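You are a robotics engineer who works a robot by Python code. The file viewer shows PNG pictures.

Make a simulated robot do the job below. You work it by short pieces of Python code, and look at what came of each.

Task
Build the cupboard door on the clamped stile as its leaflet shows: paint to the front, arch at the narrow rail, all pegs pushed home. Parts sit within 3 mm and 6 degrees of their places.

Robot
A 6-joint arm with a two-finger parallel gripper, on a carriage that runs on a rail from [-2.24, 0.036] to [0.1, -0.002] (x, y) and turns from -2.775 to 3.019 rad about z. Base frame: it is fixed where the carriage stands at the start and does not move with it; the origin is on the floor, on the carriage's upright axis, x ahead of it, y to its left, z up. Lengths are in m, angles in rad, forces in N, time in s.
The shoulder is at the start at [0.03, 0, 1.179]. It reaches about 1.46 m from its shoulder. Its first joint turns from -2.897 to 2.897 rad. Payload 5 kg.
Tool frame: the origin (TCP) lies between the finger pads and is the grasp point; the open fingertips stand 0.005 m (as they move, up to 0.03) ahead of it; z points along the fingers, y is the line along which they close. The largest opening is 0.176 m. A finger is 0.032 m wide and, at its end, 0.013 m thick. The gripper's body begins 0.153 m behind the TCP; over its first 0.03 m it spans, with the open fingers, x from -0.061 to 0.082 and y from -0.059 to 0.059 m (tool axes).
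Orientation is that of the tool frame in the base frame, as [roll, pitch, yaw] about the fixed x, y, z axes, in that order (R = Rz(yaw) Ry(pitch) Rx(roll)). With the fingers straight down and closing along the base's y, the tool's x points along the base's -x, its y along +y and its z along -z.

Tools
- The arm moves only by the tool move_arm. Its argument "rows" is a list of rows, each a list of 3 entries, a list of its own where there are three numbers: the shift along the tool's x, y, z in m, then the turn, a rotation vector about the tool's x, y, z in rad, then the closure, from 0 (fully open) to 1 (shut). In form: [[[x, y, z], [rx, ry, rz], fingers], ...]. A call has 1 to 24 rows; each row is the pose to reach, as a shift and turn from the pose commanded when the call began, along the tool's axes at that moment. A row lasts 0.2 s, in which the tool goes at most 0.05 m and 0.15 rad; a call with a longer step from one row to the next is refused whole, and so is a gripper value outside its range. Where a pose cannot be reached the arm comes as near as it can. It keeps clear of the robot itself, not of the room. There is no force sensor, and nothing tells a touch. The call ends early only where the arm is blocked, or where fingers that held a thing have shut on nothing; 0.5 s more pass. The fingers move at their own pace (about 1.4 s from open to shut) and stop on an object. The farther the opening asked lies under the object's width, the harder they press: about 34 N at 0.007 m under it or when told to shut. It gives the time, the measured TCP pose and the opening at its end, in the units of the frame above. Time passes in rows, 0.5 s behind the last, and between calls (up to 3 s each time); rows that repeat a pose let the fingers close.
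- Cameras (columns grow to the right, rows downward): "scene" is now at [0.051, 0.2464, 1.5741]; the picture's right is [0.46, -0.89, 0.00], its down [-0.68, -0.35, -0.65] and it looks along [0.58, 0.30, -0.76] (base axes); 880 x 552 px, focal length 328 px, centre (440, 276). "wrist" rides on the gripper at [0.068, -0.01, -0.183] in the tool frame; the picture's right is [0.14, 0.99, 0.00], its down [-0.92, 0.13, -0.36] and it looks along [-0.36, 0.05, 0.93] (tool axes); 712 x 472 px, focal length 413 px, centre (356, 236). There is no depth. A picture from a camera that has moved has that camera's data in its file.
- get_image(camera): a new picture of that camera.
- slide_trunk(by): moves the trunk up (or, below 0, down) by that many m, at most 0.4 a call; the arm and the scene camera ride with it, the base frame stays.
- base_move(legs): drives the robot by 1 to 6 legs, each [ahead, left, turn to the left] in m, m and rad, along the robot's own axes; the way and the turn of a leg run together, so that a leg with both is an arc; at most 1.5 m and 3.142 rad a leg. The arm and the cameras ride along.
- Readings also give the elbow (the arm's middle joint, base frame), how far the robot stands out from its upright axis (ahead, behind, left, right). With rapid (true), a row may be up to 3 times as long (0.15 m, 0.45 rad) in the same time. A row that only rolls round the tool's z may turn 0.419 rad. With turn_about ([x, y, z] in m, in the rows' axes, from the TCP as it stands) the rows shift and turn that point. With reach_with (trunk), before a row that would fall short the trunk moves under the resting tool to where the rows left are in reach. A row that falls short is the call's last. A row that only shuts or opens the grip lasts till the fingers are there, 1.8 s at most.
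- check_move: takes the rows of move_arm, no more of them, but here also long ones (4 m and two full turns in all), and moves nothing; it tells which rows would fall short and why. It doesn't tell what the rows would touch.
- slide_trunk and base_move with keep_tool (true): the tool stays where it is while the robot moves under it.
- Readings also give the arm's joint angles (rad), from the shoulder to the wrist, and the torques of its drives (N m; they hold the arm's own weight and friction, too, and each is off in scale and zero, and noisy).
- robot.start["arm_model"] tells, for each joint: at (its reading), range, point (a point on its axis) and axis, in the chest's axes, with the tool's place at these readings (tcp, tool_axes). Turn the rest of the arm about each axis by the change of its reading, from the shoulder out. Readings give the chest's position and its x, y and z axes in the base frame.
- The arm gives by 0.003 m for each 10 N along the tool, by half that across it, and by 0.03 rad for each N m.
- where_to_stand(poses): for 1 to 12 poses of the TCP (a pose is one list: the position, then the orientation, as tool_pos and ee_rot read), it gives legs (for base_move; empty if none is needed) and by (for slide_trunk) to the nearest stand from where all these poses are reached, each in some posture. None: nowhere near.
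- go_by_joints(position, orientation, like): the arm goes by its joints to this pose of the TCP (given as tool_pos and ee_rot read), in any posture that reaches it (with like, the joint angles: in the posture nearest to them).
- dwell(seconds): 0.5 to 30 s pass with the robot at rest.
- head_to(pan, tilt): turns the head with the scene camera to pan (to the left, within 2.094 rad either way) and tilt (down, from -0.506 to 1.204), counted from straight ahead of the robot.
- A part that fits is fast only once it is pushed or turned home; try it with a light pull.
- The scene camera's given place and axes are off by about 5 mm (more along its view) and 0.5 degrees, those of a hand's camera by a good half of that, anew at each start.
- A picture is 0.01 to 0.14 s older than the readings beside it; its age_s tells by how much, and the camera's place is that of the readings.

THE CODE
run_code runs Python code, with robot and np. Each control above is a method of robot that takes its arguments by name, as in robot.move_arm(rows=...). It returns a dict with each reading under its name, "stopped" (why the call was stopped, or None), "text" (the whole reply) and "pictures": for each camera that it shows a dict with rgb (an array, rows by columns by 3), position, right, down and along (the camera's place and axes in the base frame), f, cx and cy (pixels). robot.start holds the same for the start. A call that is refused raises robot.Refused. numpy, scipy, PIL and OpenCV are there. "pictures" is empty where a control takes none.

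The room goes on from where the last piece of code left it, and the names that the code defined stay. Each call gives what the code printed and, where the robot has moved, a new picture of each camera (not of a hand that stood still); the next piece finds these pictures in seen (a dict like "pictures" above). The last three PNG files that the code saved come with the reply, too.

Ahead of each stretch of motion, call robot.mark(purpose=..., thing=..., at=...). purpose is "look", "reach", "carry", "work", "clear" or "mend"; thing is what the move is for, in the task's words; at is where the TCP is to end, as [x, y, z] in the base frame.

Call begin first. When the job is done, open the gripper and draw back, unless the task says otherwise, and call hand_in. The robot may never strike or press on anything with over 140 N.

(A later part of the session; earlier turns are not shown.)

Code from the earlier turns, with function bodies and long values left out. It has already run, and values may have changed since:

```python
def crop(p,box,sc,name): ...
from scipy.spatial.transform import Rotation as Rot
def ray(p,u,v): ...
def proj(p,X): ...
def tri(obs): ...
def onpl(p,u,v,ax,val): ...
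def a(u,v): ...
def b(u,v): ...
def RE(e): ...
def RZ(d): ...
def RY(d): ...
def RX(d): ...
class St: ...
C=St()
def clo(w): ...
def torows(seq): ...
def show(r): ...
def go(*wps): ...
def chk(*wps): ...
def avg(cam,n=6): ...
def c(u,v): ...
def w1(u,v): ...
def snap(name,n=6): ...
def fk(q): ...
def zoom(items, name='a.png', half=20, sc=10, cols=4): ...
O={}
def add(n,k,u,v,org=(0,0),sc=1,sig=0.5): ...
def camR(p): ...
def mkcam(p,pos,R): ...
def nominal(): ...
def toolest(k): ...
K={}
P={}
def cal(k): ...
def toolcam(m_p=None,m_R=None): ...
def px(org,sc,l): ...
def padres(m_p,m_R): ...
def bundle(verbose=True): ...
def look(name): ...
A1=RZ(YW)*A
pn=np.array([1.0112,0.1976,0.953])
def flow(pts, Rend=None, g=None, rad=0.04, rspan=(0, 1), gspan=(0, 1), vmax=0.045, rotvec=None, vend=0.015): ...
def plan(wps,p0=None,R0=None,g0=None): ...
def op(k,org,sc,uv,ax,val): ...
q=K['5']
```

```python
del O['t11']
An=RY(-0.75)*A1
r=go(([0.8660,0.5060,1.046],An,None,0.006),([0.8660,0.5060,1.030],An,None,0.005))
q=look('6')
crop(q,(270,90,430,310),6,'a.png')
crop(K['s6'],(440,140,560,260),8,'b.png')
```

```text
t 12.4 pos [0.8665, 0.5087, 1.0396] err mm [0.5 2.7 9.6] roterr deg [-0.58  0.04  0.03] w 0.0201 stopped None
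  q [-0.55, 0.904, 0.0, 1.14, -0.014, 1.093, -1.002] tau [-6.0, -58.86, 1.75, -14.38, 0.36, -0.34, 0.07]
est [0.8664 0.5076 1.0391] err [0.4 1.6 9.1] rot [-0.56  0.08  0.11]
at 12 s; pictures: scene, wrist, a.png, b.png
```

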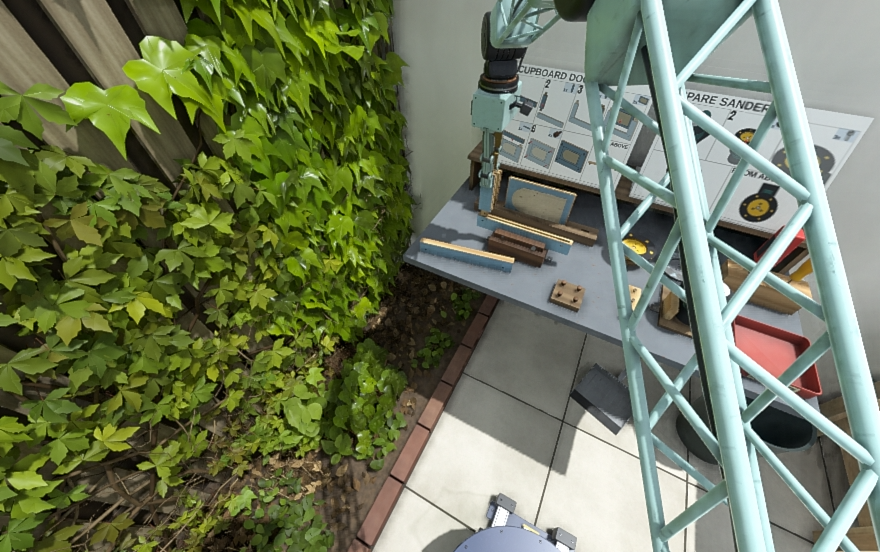

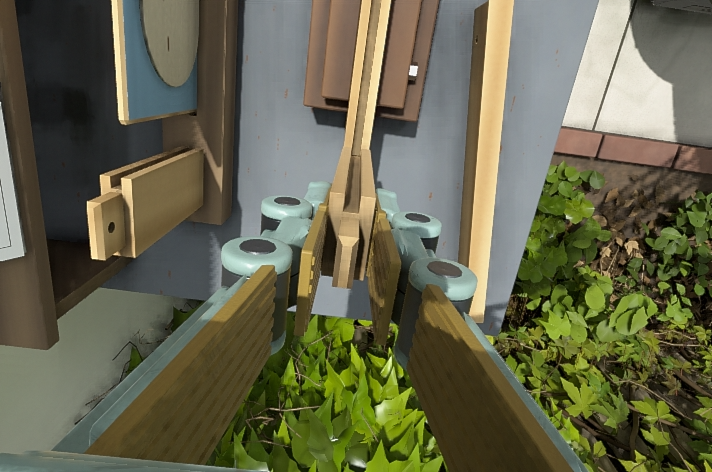

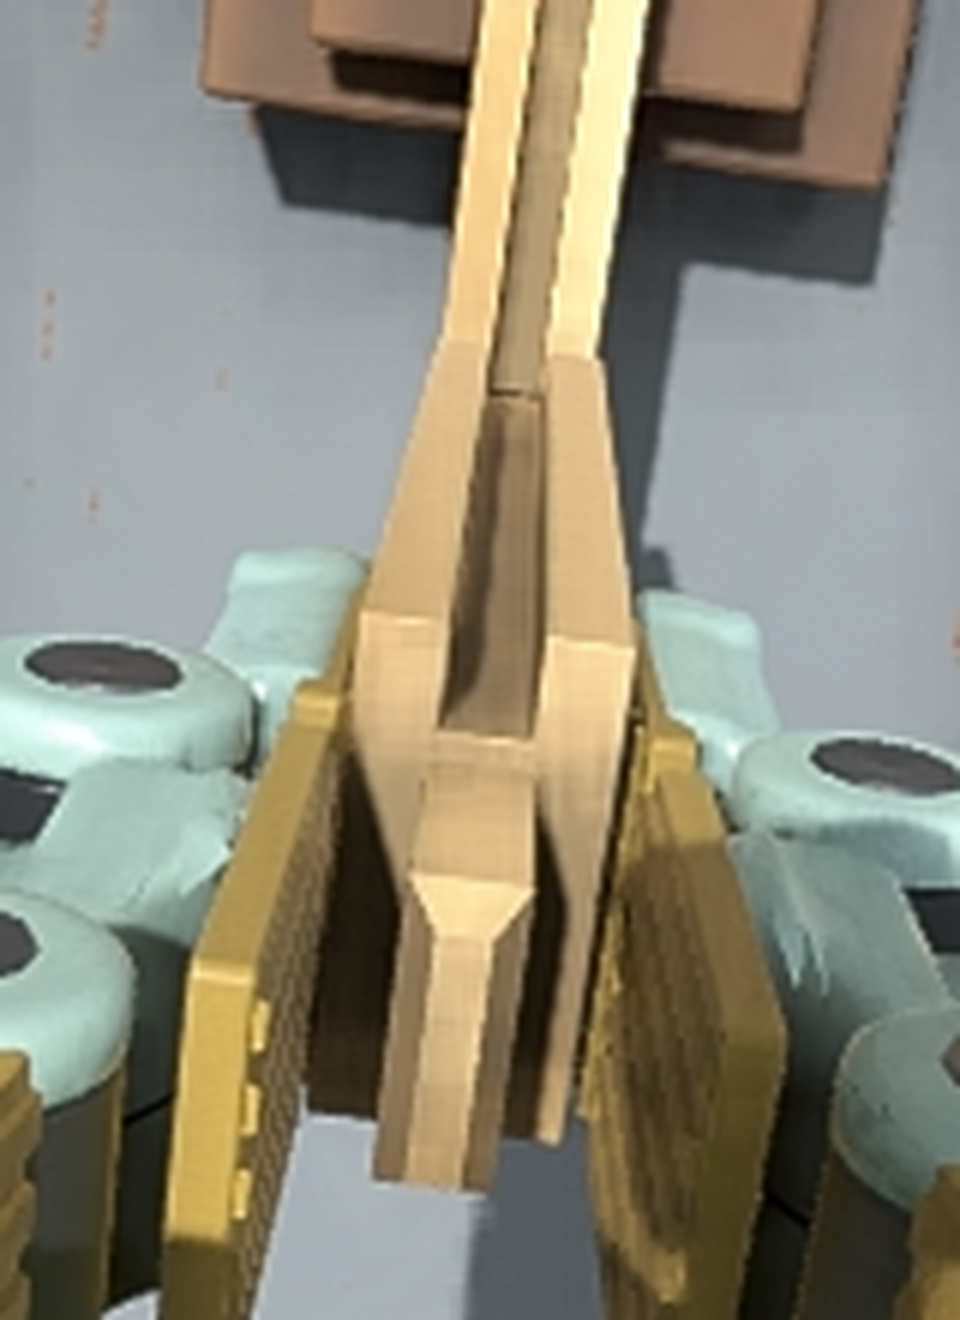

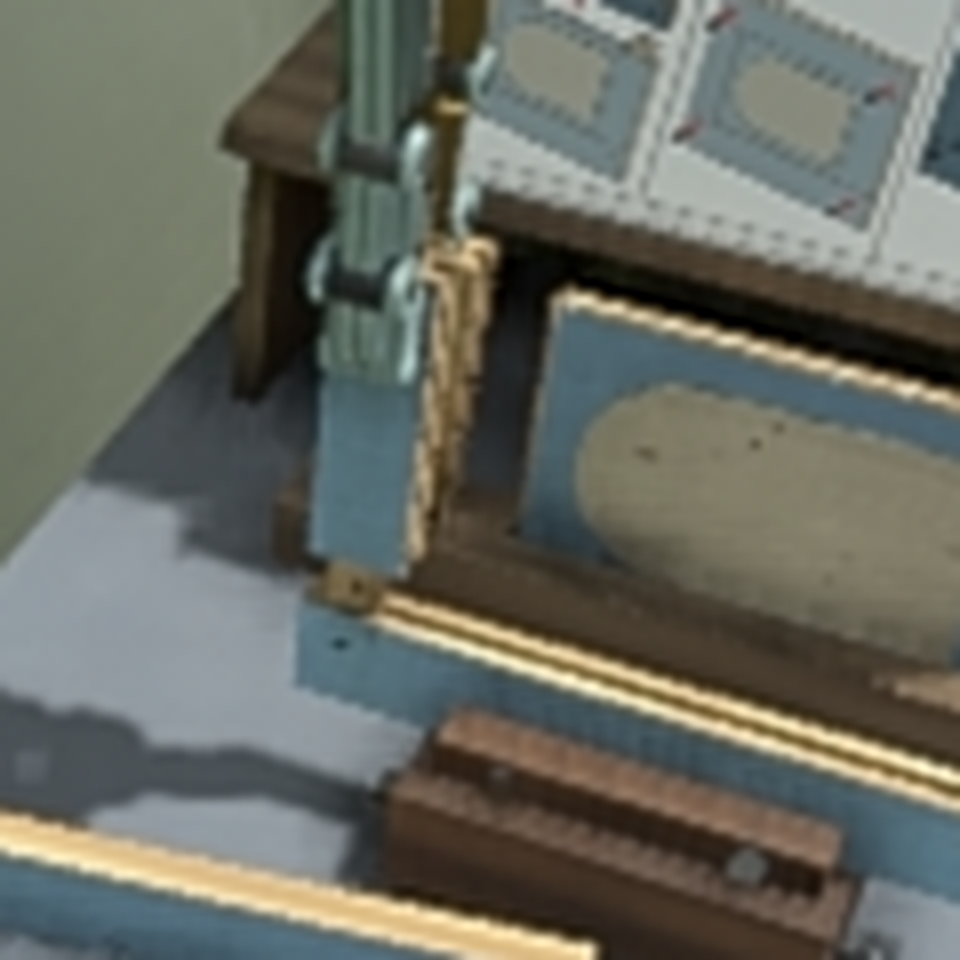

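```python
from scipy.ndimage import map_coordinates,gaussian_filter1d
def edge(p,uv0,uv1,half=2.5,n=None,trim=0.12,ch=None):
    uv0=np.array(uv0,float);uv1=np.array(uv1,float);L=np.linalg.norm(uv1-uv0);d=(uv1-uv0)/L;nr=np.array([-d[1],d[0]])
    n=n or max(4,int(L));ts=np.linspace(trim,1-trim,n);ss=np.arange(-half-1,half+1.001,0.125)
    im=p['rgb'].astype(float);out=[]
    for t in ts:
        c0=uv0+(uv1-uv0)*t;pts=c0+ss[:,None]*nr
        pr=np.stack([map_coordinates(im[:,:,j],[pts[:,1]-.5,pts[:,0]-.5],order=1,mode='nearest') for j in range(3)],1)
        if ch is not None:pr=pr@np.array(ch)[:,None]
        g=np.linalg.norm(gaussian_filter1d(pr,4,axis=0,order=1),axis=1);g[:8]=0;g[-8:]=0
        i=g.argmax();lo=max(0,i-8);w=np.clip(g[lo:i+9]-0.5*g[i],0,None)
        out.append(c0+nr*(ss[lo:i+9]@w/w.sum()))
    return np.array(out)
def edge3(k,X0,X1,ax,val=None,**kw):
    p=K[k];e=edge(p,proj(p,X0),proj(p,X1),**kw);val=X0[ax] if val is None else val
    return np.array([onpl(p,u,v,ax,val) for u,v in e])
for k,zb in (('s5',0.935),('s6',0.922)):
    print(k,'rail L',np.median(edge3(k,[0.8565,0.5255,zb],[0.8565,0.5255,zb+0.08],0,ch=(-1,0,1),half=1.5),0),'rail R',np.median(edge3(k,[0.856,0.4855,zb],[0.856,0.4855,zb+0.08],0,ch=(-1,0,1),half=1.5),0),
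     'stile L',np.median(edge3(k,[0.8565,0.5255,.85],[0.8565,0.5255,.895],0,ch=(-1,0,1),half=1.5),0))
print('groove end',op('6',(270,90),6,(515,389),2,0.887))
for uv in [(435,340),(602,360),(515,395)]:print('rail bot',op('6',(270,90),6,uv,2,0.922))
for uv in [(361,613),(634,646),(558,1144)]:print('rail top',op('6',(270,90),6,uv,2,1.052))
for uv in [(444,335),(599,345)]:print('stile',op('6',(270,90),6,uv,2,0.895))
print('jaw',P['jw'],op('6',(270,90),6,(800,112),2,P['jw'][2]),op('5',(270,90),6,(772,101),2,P['jw'][2]))
zoom([(K['5'],355,152,'5'),(K['6'],355,152,'6')],half=18,sc=20)
```

```text
s5 rail L [0.8565 0.5272 0.9759] rail R [0.856 0.487 0.976] stile L [0.8565 0.5269 0.8725]
s6 rail L [0.8565 0.5264 0.9633] rail R [0.856  0.4867 0.9631] stile L [0.8565 0.5265 0.8726]
groove end [0.8658 0.4953 0.887 ]
rail bot [0.8764 0.4852 0.922 ]
rail bot [0.8561 0.4851 0.922 ]
rail bot [0.8661 0.4905 0.922 ]
rail top [0.8765 0.4866 1.052 ]
rail top [0.8568 0.4866 1.052 ]
rail top [0.8572 0.5267 1.052 ]
stile [0.876  0.4882 0.895 ]
stile [0.8556 0.487  0.895 ]
jaw [0.831  0.4557 0.8691] [0.8313 0.4558 0.8691] [0.8312 0.4561 0.8691]
at 12 s; pictures: a.png
```

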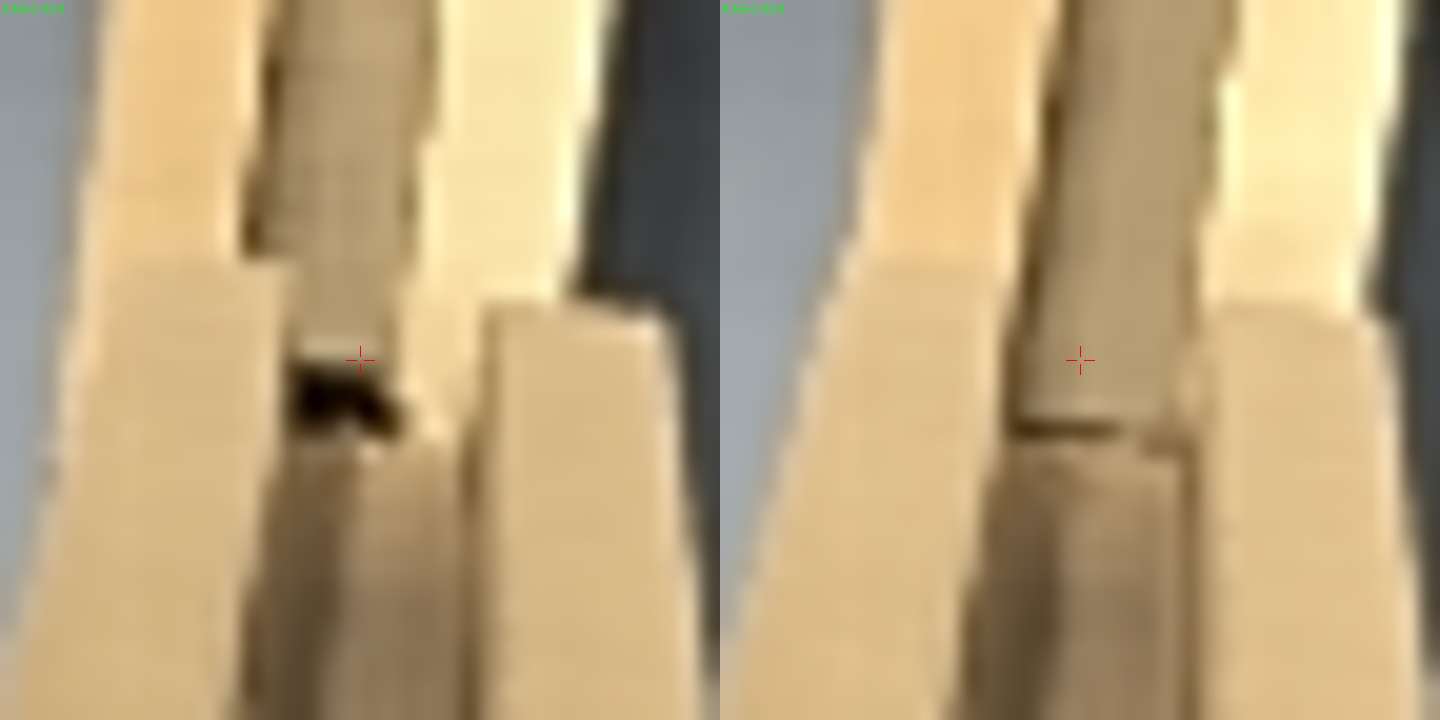

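```python
robot.mark(purpose='mend',thing='narrow rail',at=[0.8657,0.507,1.04])
r=go(([0.8660,0.5060,1.041],An,None,0.012),([0.8657,0.5068,1.042],An,None,0.005))
q=look('7')
def railchk(k):
    z=K[k]['tp'][2]
    for uv in [(435,340),(602,360)]:print('rail bot',op(k,(270,90),6,uv,2,z-0.1173))
    for uv in [(361,613),(634,646)]:print('rail top',op(k,(270,90),6,uv,2,z+0.0127))
    for dx in(-.01,.01):print('stile',np.mean(edge3(k,[0.8655+dx,0.46,.895],[0.8658+dx,0.483,.895],2),0))
railchk('7')
zoom([(K['7'],355,152,'7'),(K['7'],*proj(K['7'],P['jw']),'jaw')],half=18,sc=20)
```

```text
t 13.1 pos [0.8667, 0.5077, 1.0402] err mm [ 1.   0.9 -1.8] roterr deg [-0.3   0.09  0.26] w 0.0201 stopped None
  q [-0.548, 0.899, 0.0, 1.143, -0.01, 1.091, -1.005] tau [-5.1, -75.73, 2.27, -20.95, 0.37, 0.11, 0.14]
est [0.867  0.508  1.0409] err [ 1.3  1.2 -1.1] rot [-0.24  0.05  0.19]
rail bot [0.8772 0.4863 0.9236]
rail bot [0.8569 0.4861 0.9236]
rail top [0.8772 0.487  1.0536]
rail top [0.8574 0.487  1.0536]
stile [0.8558 0.4714 0.895 ]
stile [0.8762 0.4714 0.895 ]
at 13 s; pictures: scene, wrist, a.png
```

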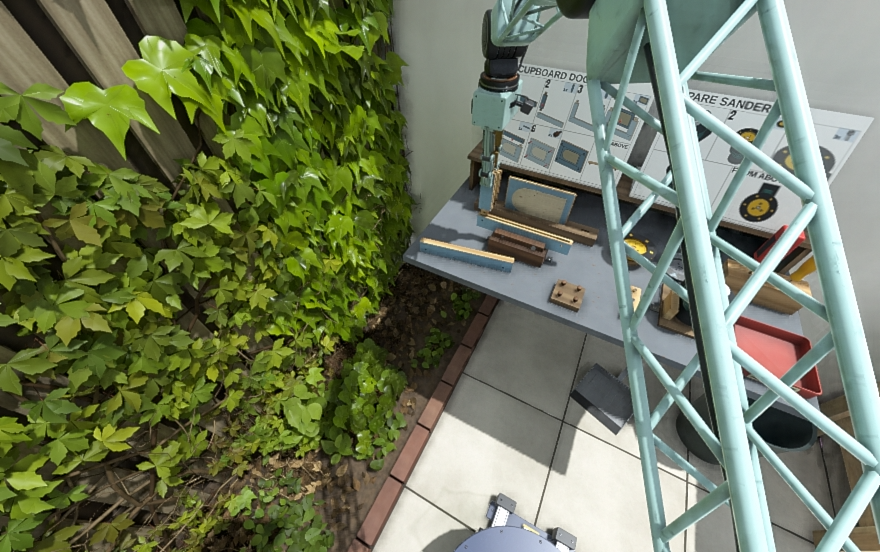

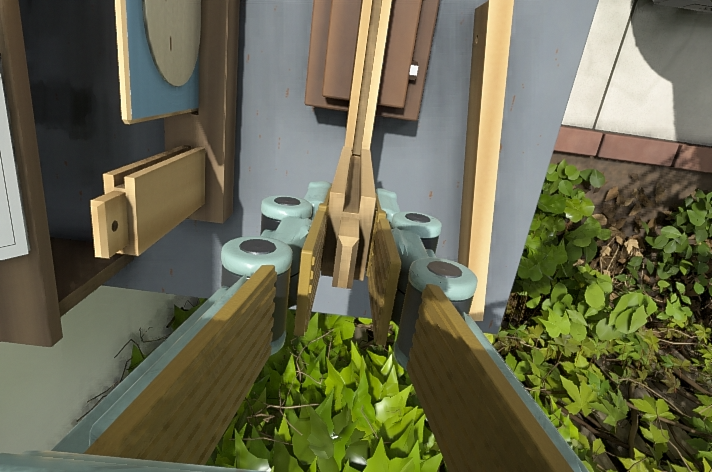

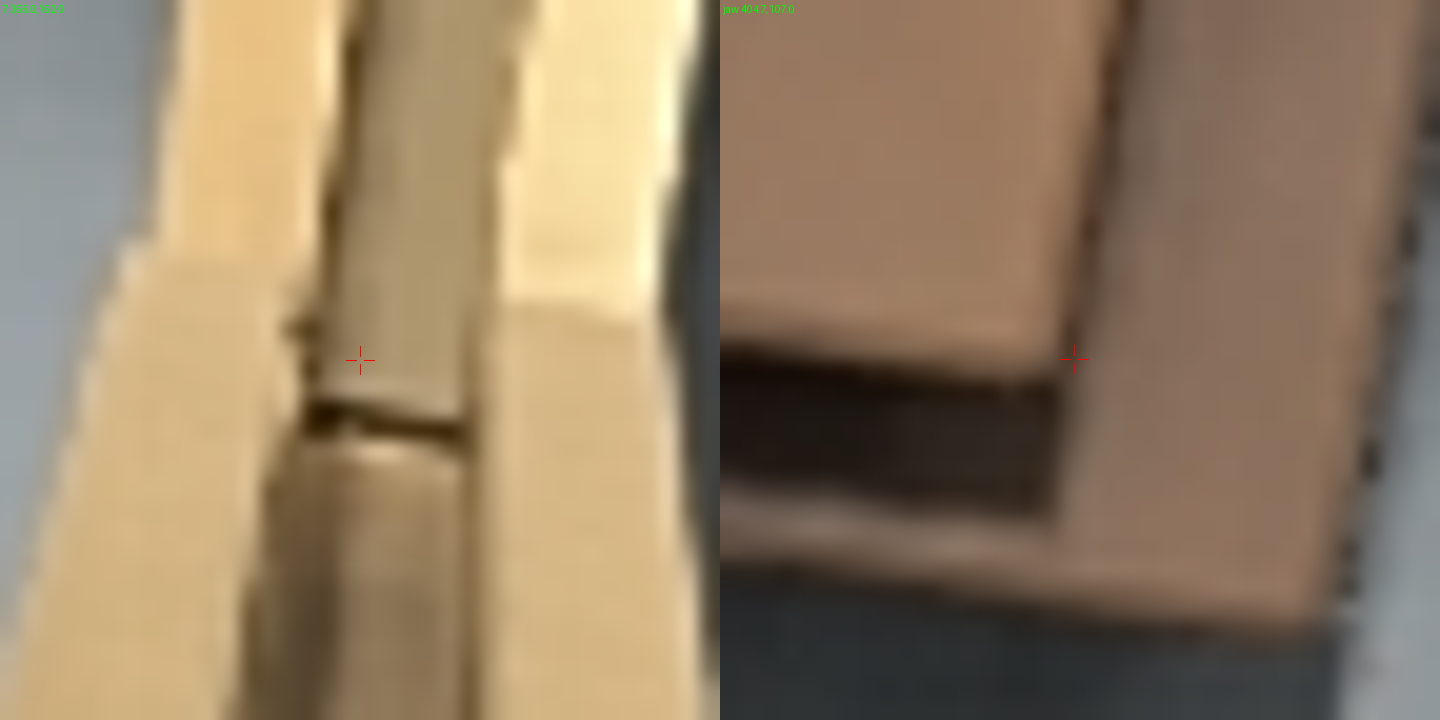

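```python
robot.mark(purpose='work',thing='narrow rail',at=[0.8655,0.507,1.012])
r=go(([0.8653,0.5076,1.041],RX(0.15)*An,None,0.005),([0.8653,0.5076,1.031],RX(0.15)*An,None,0.004))
q=look('8');railchk('8')
zoom([(K['8'],355,152,'8'),(K['8'],*proj(K['8'],P['jw']),'jaw')],half=18,sc=20)
```

```text
t 14.3 pos [0.8661, 0.5096, 1.0302] err mm [ 0.8  2.  -0.8] roterr deg [-0.28 -0.14  0.14] w 0.0201 stopped None
  q [-0.55, 0.904, 0.0, 1.159, -0.012, 1.066, -1.002] tau [-6.35, -75.08, 2.8, -21.01, 1.11, -0.27, 0.04]
est [0.8655 0.5094 1.0304] err [ 0.2  1.8 -0.6] rot [-0.31 -0.14  0.12]
rail bot [0.8761 0.4878 0.9131]
rail bot [0.8558 0.4877 0.9131]
rail top [0.8757 0.4884 1.0431]
rail top [0.8559 0.4884 1.0431]
stile [0.8553 0.4714 0.895 ]
stile [0.8757 0.4714 0.895 ]
at 14 s; pictures: scene, wrist, a.png
```

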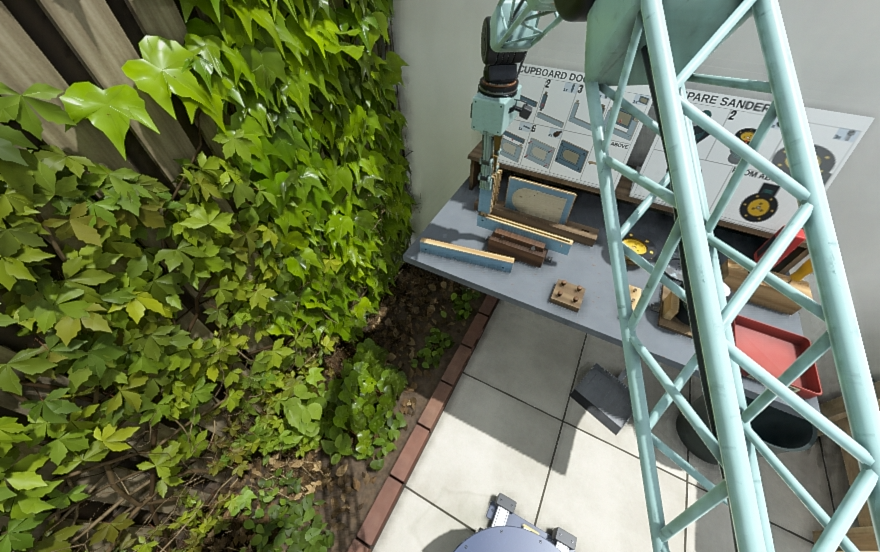

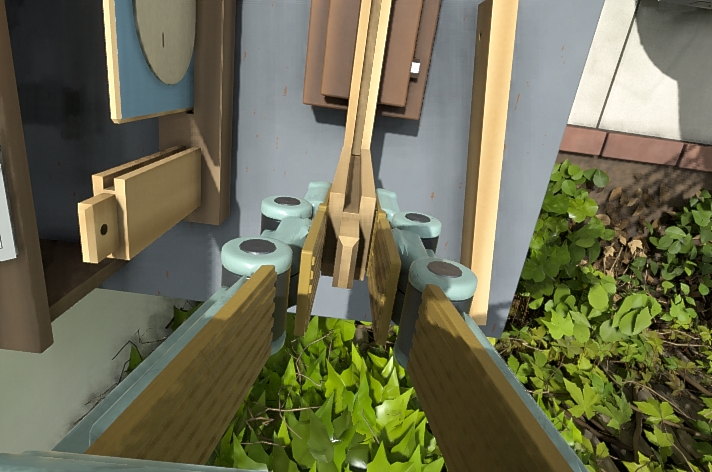

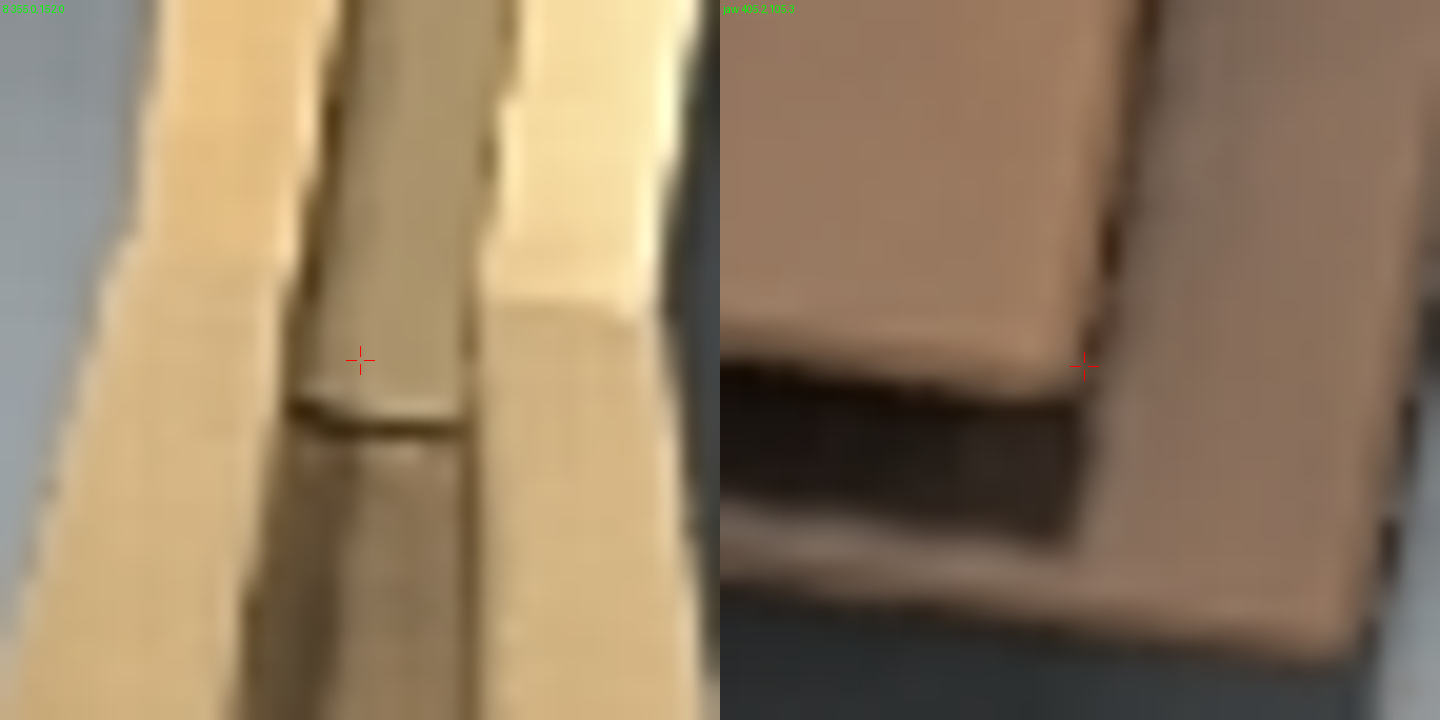

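```python
An2=RX(0.25)*An
r=go(([0.8653,0.5070,1.016],An2,None,0.006),([0.8653,0.5070,1.002],An2,None,0.004))
q=look('9');railchk('9')
crop(q,(270,90,430,310),6,'a.png')
crop(K['s9'],(440,140,560,260),8,'b.png')
```

```text
t 15.9 pos [0.8651, 0.5071, 1.0138] err mm [-0.2  0.1 11.8] roterr deg [-0.09 -0.2   0.2 ] w 0.0201 stopped None
  q [-0.548, 0.916, 0.0, 1.173, -0.007, 1.038, -1.007] tau [-6.69, -51.77, 2.33, -10.07, 0.51, 0.08, 0.02]
est [0.8649 0.5077 1.0136] err [-0.4  0.7 11.6] rot [-0.13 -0.19  0.2 ]
rail bot [0.8756 0.4866 0.8963]
rail bot [0.8553 0.4865 0.8963]
rail top [0.8751 0.4866 1.0263]
rail top [0.8554 0.4865 1.0263]
stile [0.8551 0.4714 0.895 ]
stile [0.8756 0.4714 0.895 ]
at 16 s; pictures: scene, wrist, a.png, b.png
```

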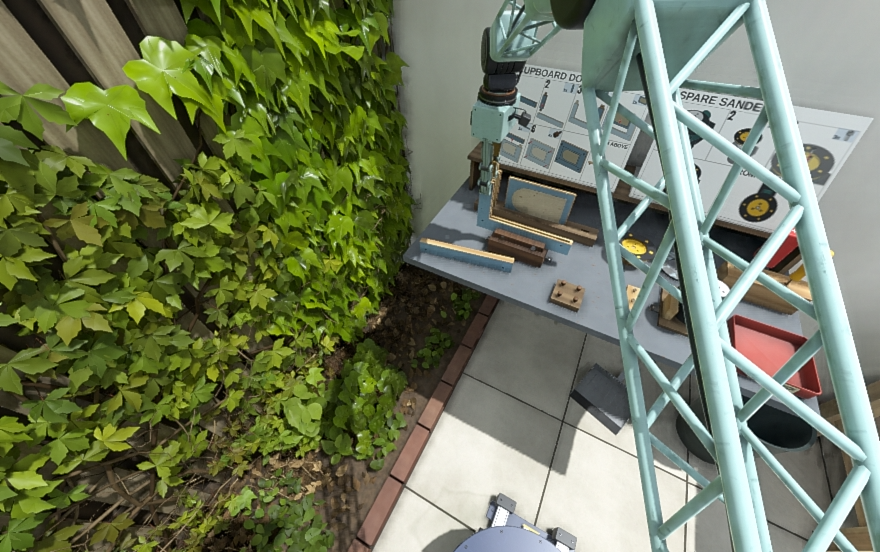

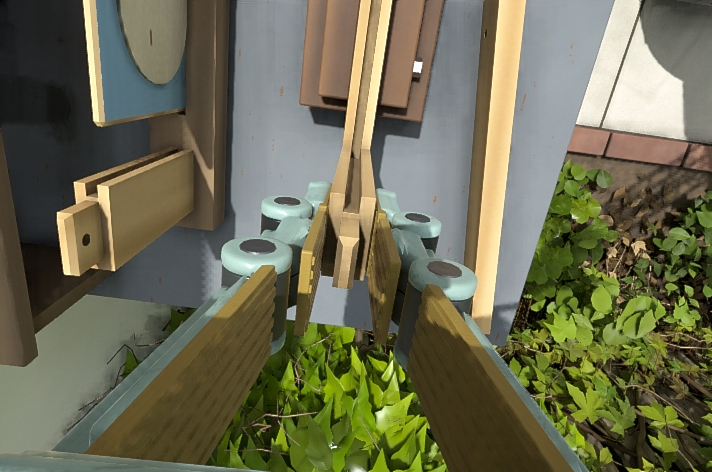

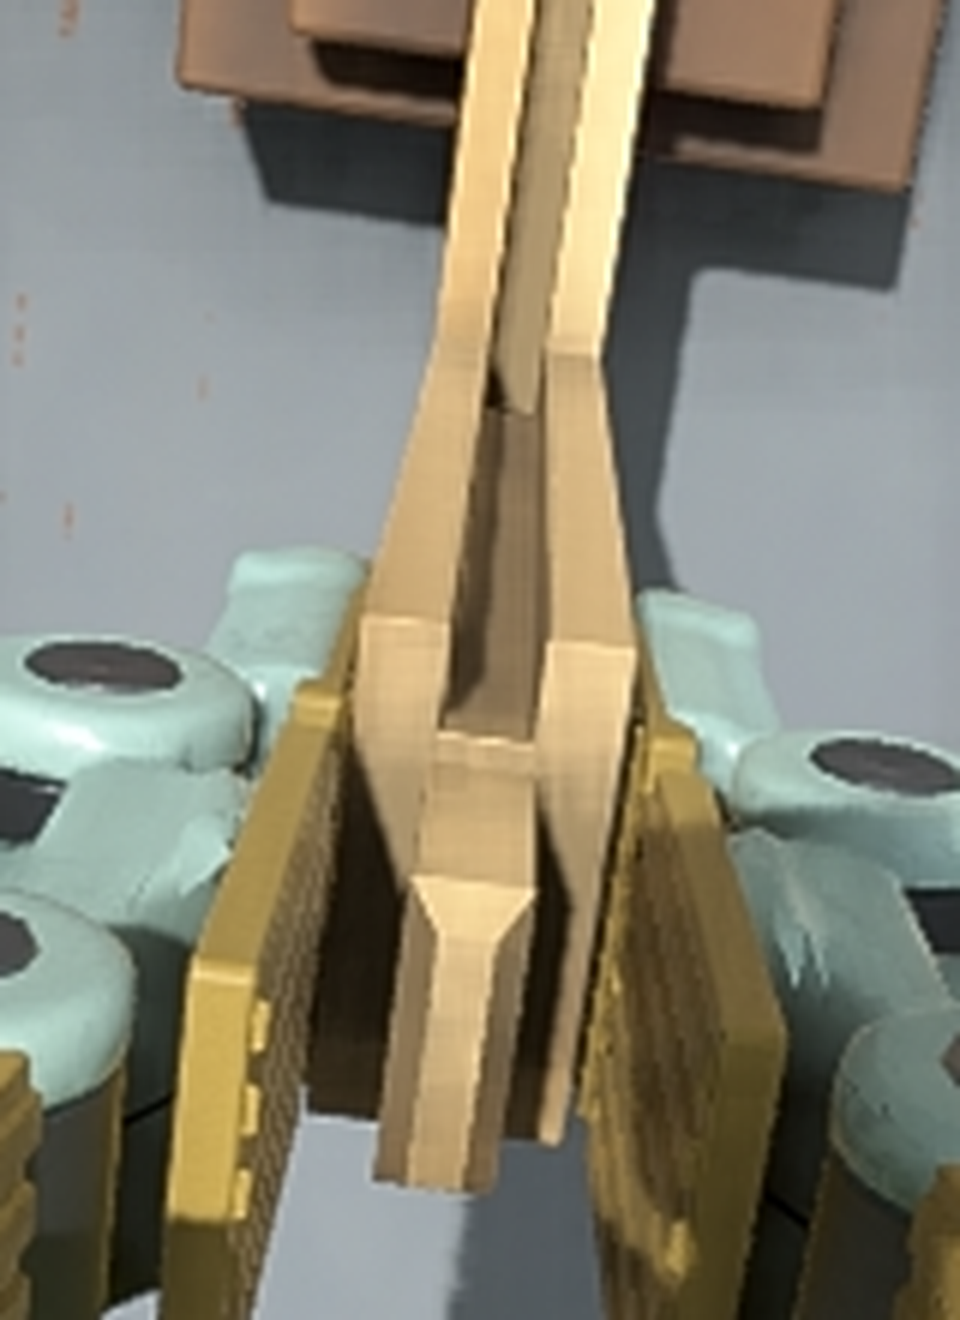

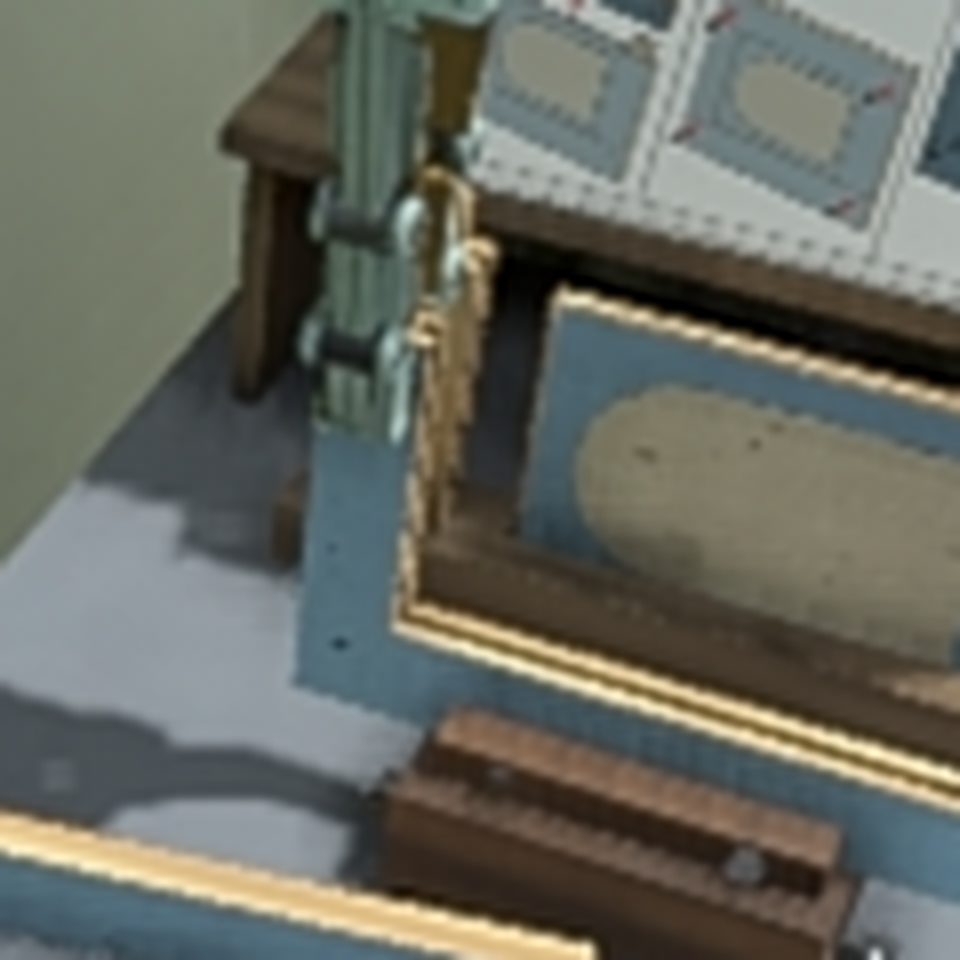

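```python
r=go(([0.8653,0.5070,1.0185],An2,None,0.008))
q=look('10')
crop(K['s10'],(440,140,560,260),8,'b.png')
```

```text
t 17.0 pos [0.8649, 0.5072, 1.0167] err mm [-0.4  0.2 -1.8] roterr deg [ 0.08 -0.26  0.2 ] w 0.0201 stopped None
  q [-0.546, 0.908, 0.0, 1.18, -0.003, 1.037, -1.011] tau [-6.83, -75.5, 2.82, -19.43, 0.4, -0.4, 0.0]
est [0.8649 0.5071 1.0171] err [-0.4  0.1 -1.4] rot [ 0.07 -0.26  0.2 ]
at 17 s; pictures: scene, wrist, b.png
```

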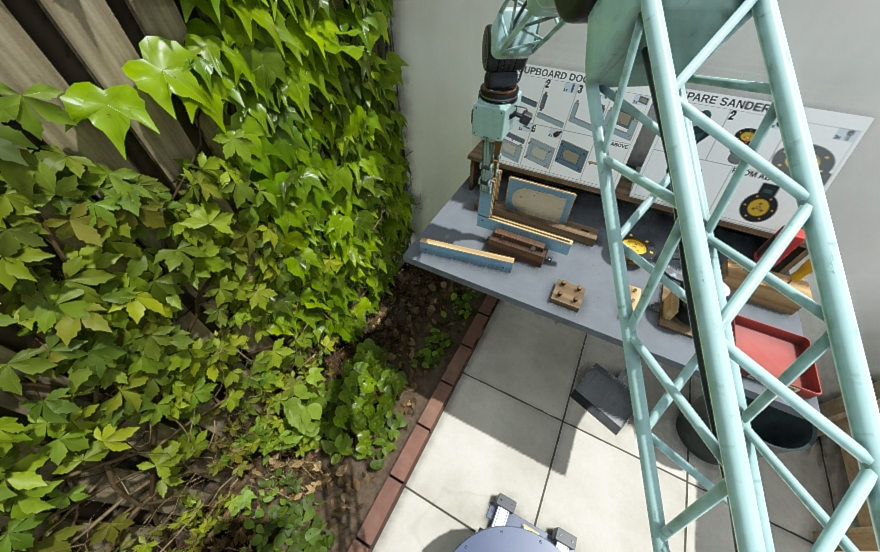

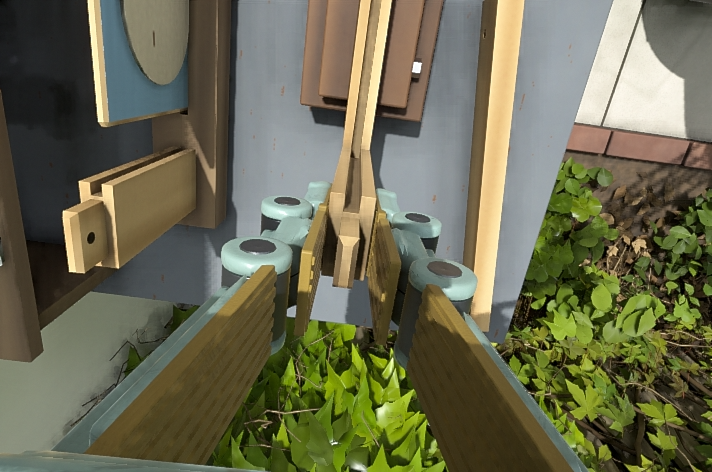

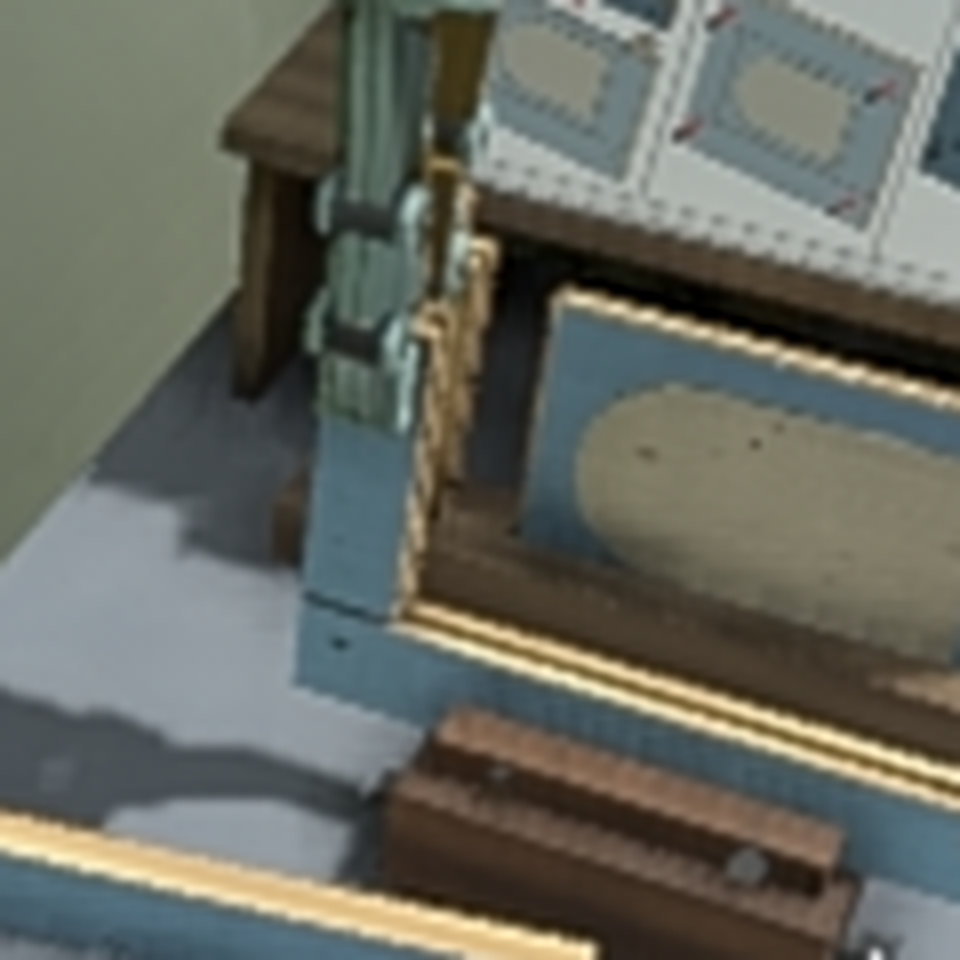

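```python
def samp(p,X):
    uv=proj(p,X);im=p['rgb'].astype(float)
    return np.stack([map_coordinates(im[:,:,j],[uv[...,1]-.5,uv[...,0]-.5],order=1,mode='nearest') for j in range(3)],-1)
zs=np.arange(0.886,0.912,0.002)
for k in('s9','s10'):
    X=np.array([[[0.856,y,z] for y in np.linspace(.496,.52,20)] for z in zs]);print(k,samp(K[k],X)[:,:,2].mean(1).round(0))
zoom([(K[k],484,216,k) for k in('s9','s10')]+[(K[k],355,150,k) for k in('9','10')],half=16,sc=20,cols=2)
```

```text
s9 [121. 122. 122. 121. 121. 121. 121. 121. 121. 121. 120. 120. 119. 119.]
s10 [123. 124. 123. 117. 101.  86.  87. 102. 116. 121. 122. 121. 120. 119.]
at 17 s; pictures: a.png
```

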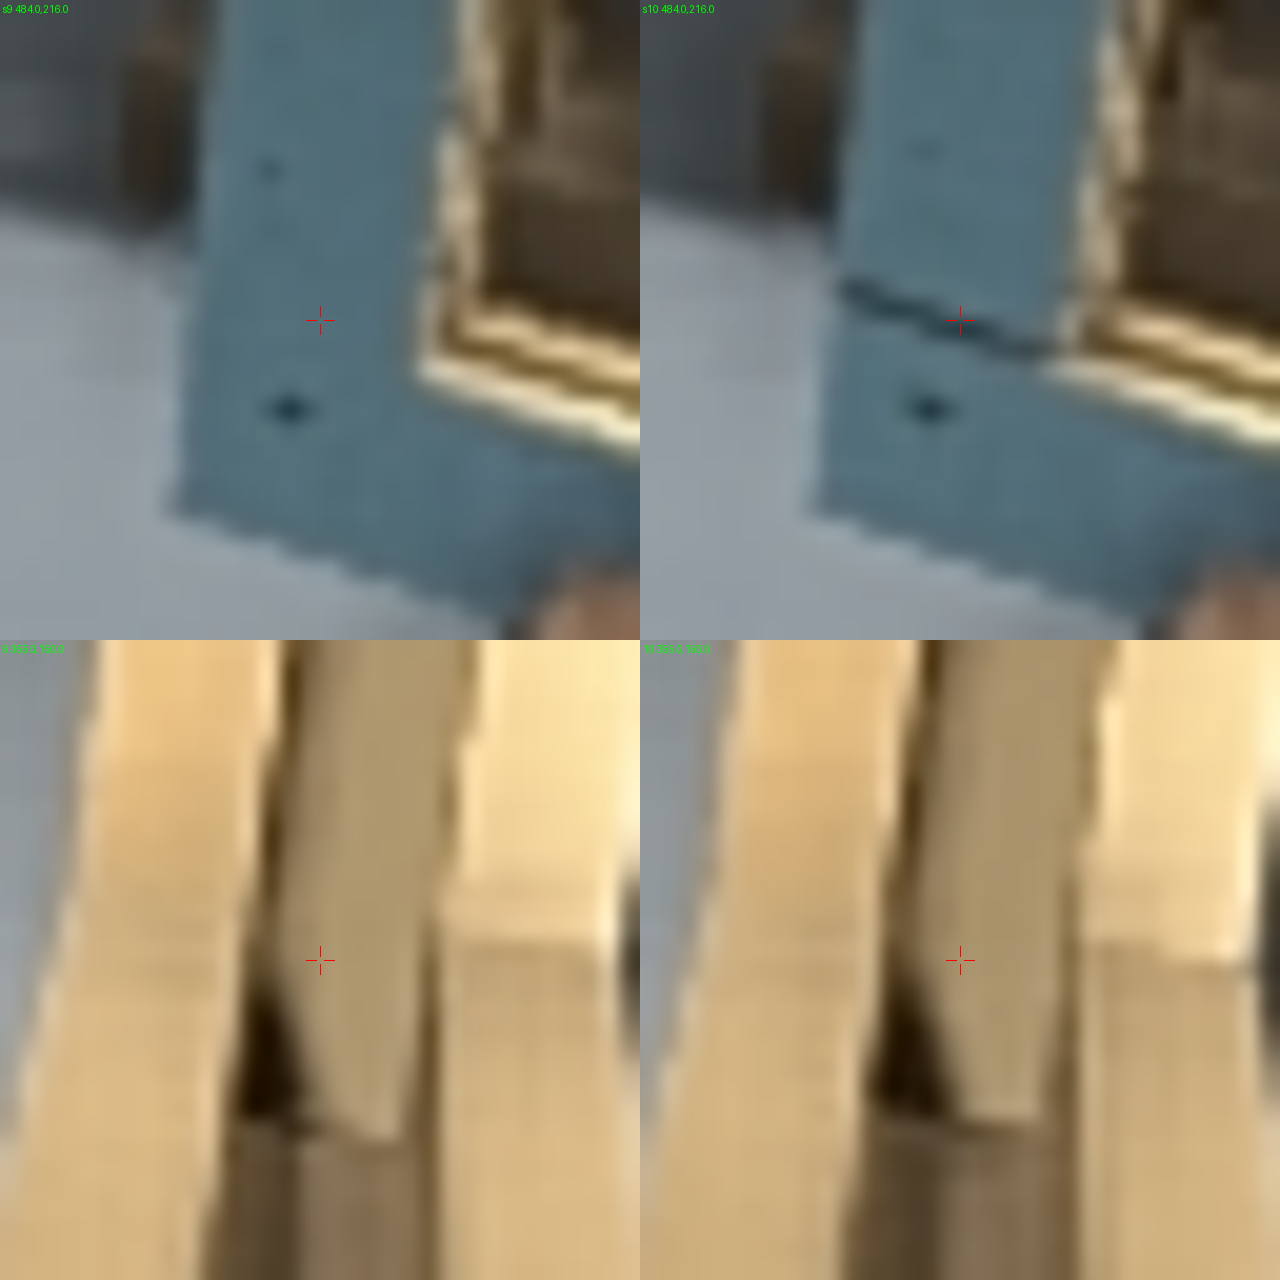

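```python
for n in('wFR','wFL','wBR'):print(n,onpl(K['5'],*O[n]['5'][:2],2,0.965),onpl(K['1'],*O[n]['1'][:2],2,0.965))
r=go(([0.8653,0.5070,1.003],An2,None,0.005),([0.8653,0.5070,1.0125],An2,None,0.01))
robot.mark(purpose='clear',thing='narrow rail',at=[0.8653,0.51,1.10])
r=go((None,None,clo(0.055)))
pw=np.array([1.0165,0.5435,0.953])
robot.mark(purpose='reach',thing='wide rail',at=pw.tolist())
r=go(*flow([[0.8653,0.525,1.115],[pw[0],pw[1],1.10],[pw[0]-.0005,pw[1]-.001,1.01]],Rend=RY(-0.4)*A1,rad=0.03))
q=look('11')
crop(q,(250,90,470,330),5,'a.png')
crop(K['s11'],(440,140,560,260),8,'b.png')
```

```text
wFR [1.0064 0.5161 0.965 ] [1.0055 0.5151 0.965 ]
wFL [1.0076 0.5708 0.965 ] [1.0058 0.5693 0.965 ]
wBR [1.0269 0.516  0.965 ] [1.0253 0.5153 0.965 ]
t 18.2 pos [0.8655, 0.5077, 1.0137] err mm [0.2 0.7 1.2] roterr deg [-0.2   0.08  0.09] w 0.0201 stopped None
  q [-0.548, 0.916, 0.0, 1.169, -0.007, 1.044, -1.005] tau [-6.96, -72.58, 3.0, -19.62, 0.49, -0.22, 0.06]
t 19.0 pos [0.8671, 0.5084, 1.013] err mm [1.8 1.4 0.5] roterr deg [-0.26 -0.03  0.09] w 0.0547 stopped None
  q [-0.548, 0.918, 0.0, 1.168, -0.009, 1.045, -1.005] tau [-5.73, -75.38, 1.13, -19.18, 0.48, 0.01, 0.08]
t 21.9 pos [0.9829, 0.5399, 1.1004] err mm [-33.1  -2.6  90.4] roterr deg [-0.01 -0.38  0.09] w 0.0547 stopped None
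  q [-0.517, 1.319, 0.0, 0.056, -0.007, 1.756, -1.042] tau [-7.05, -83.88, 3.24, -22.36, 0.44, 0.12, 0.06]
est [0.9833 0.5398 1.1012] err [-32.7  -2.7  91.2] rot [-0.04 -0.37  0.08]
at 22 s; pictures: scene, wrist, a.png, b.png
```

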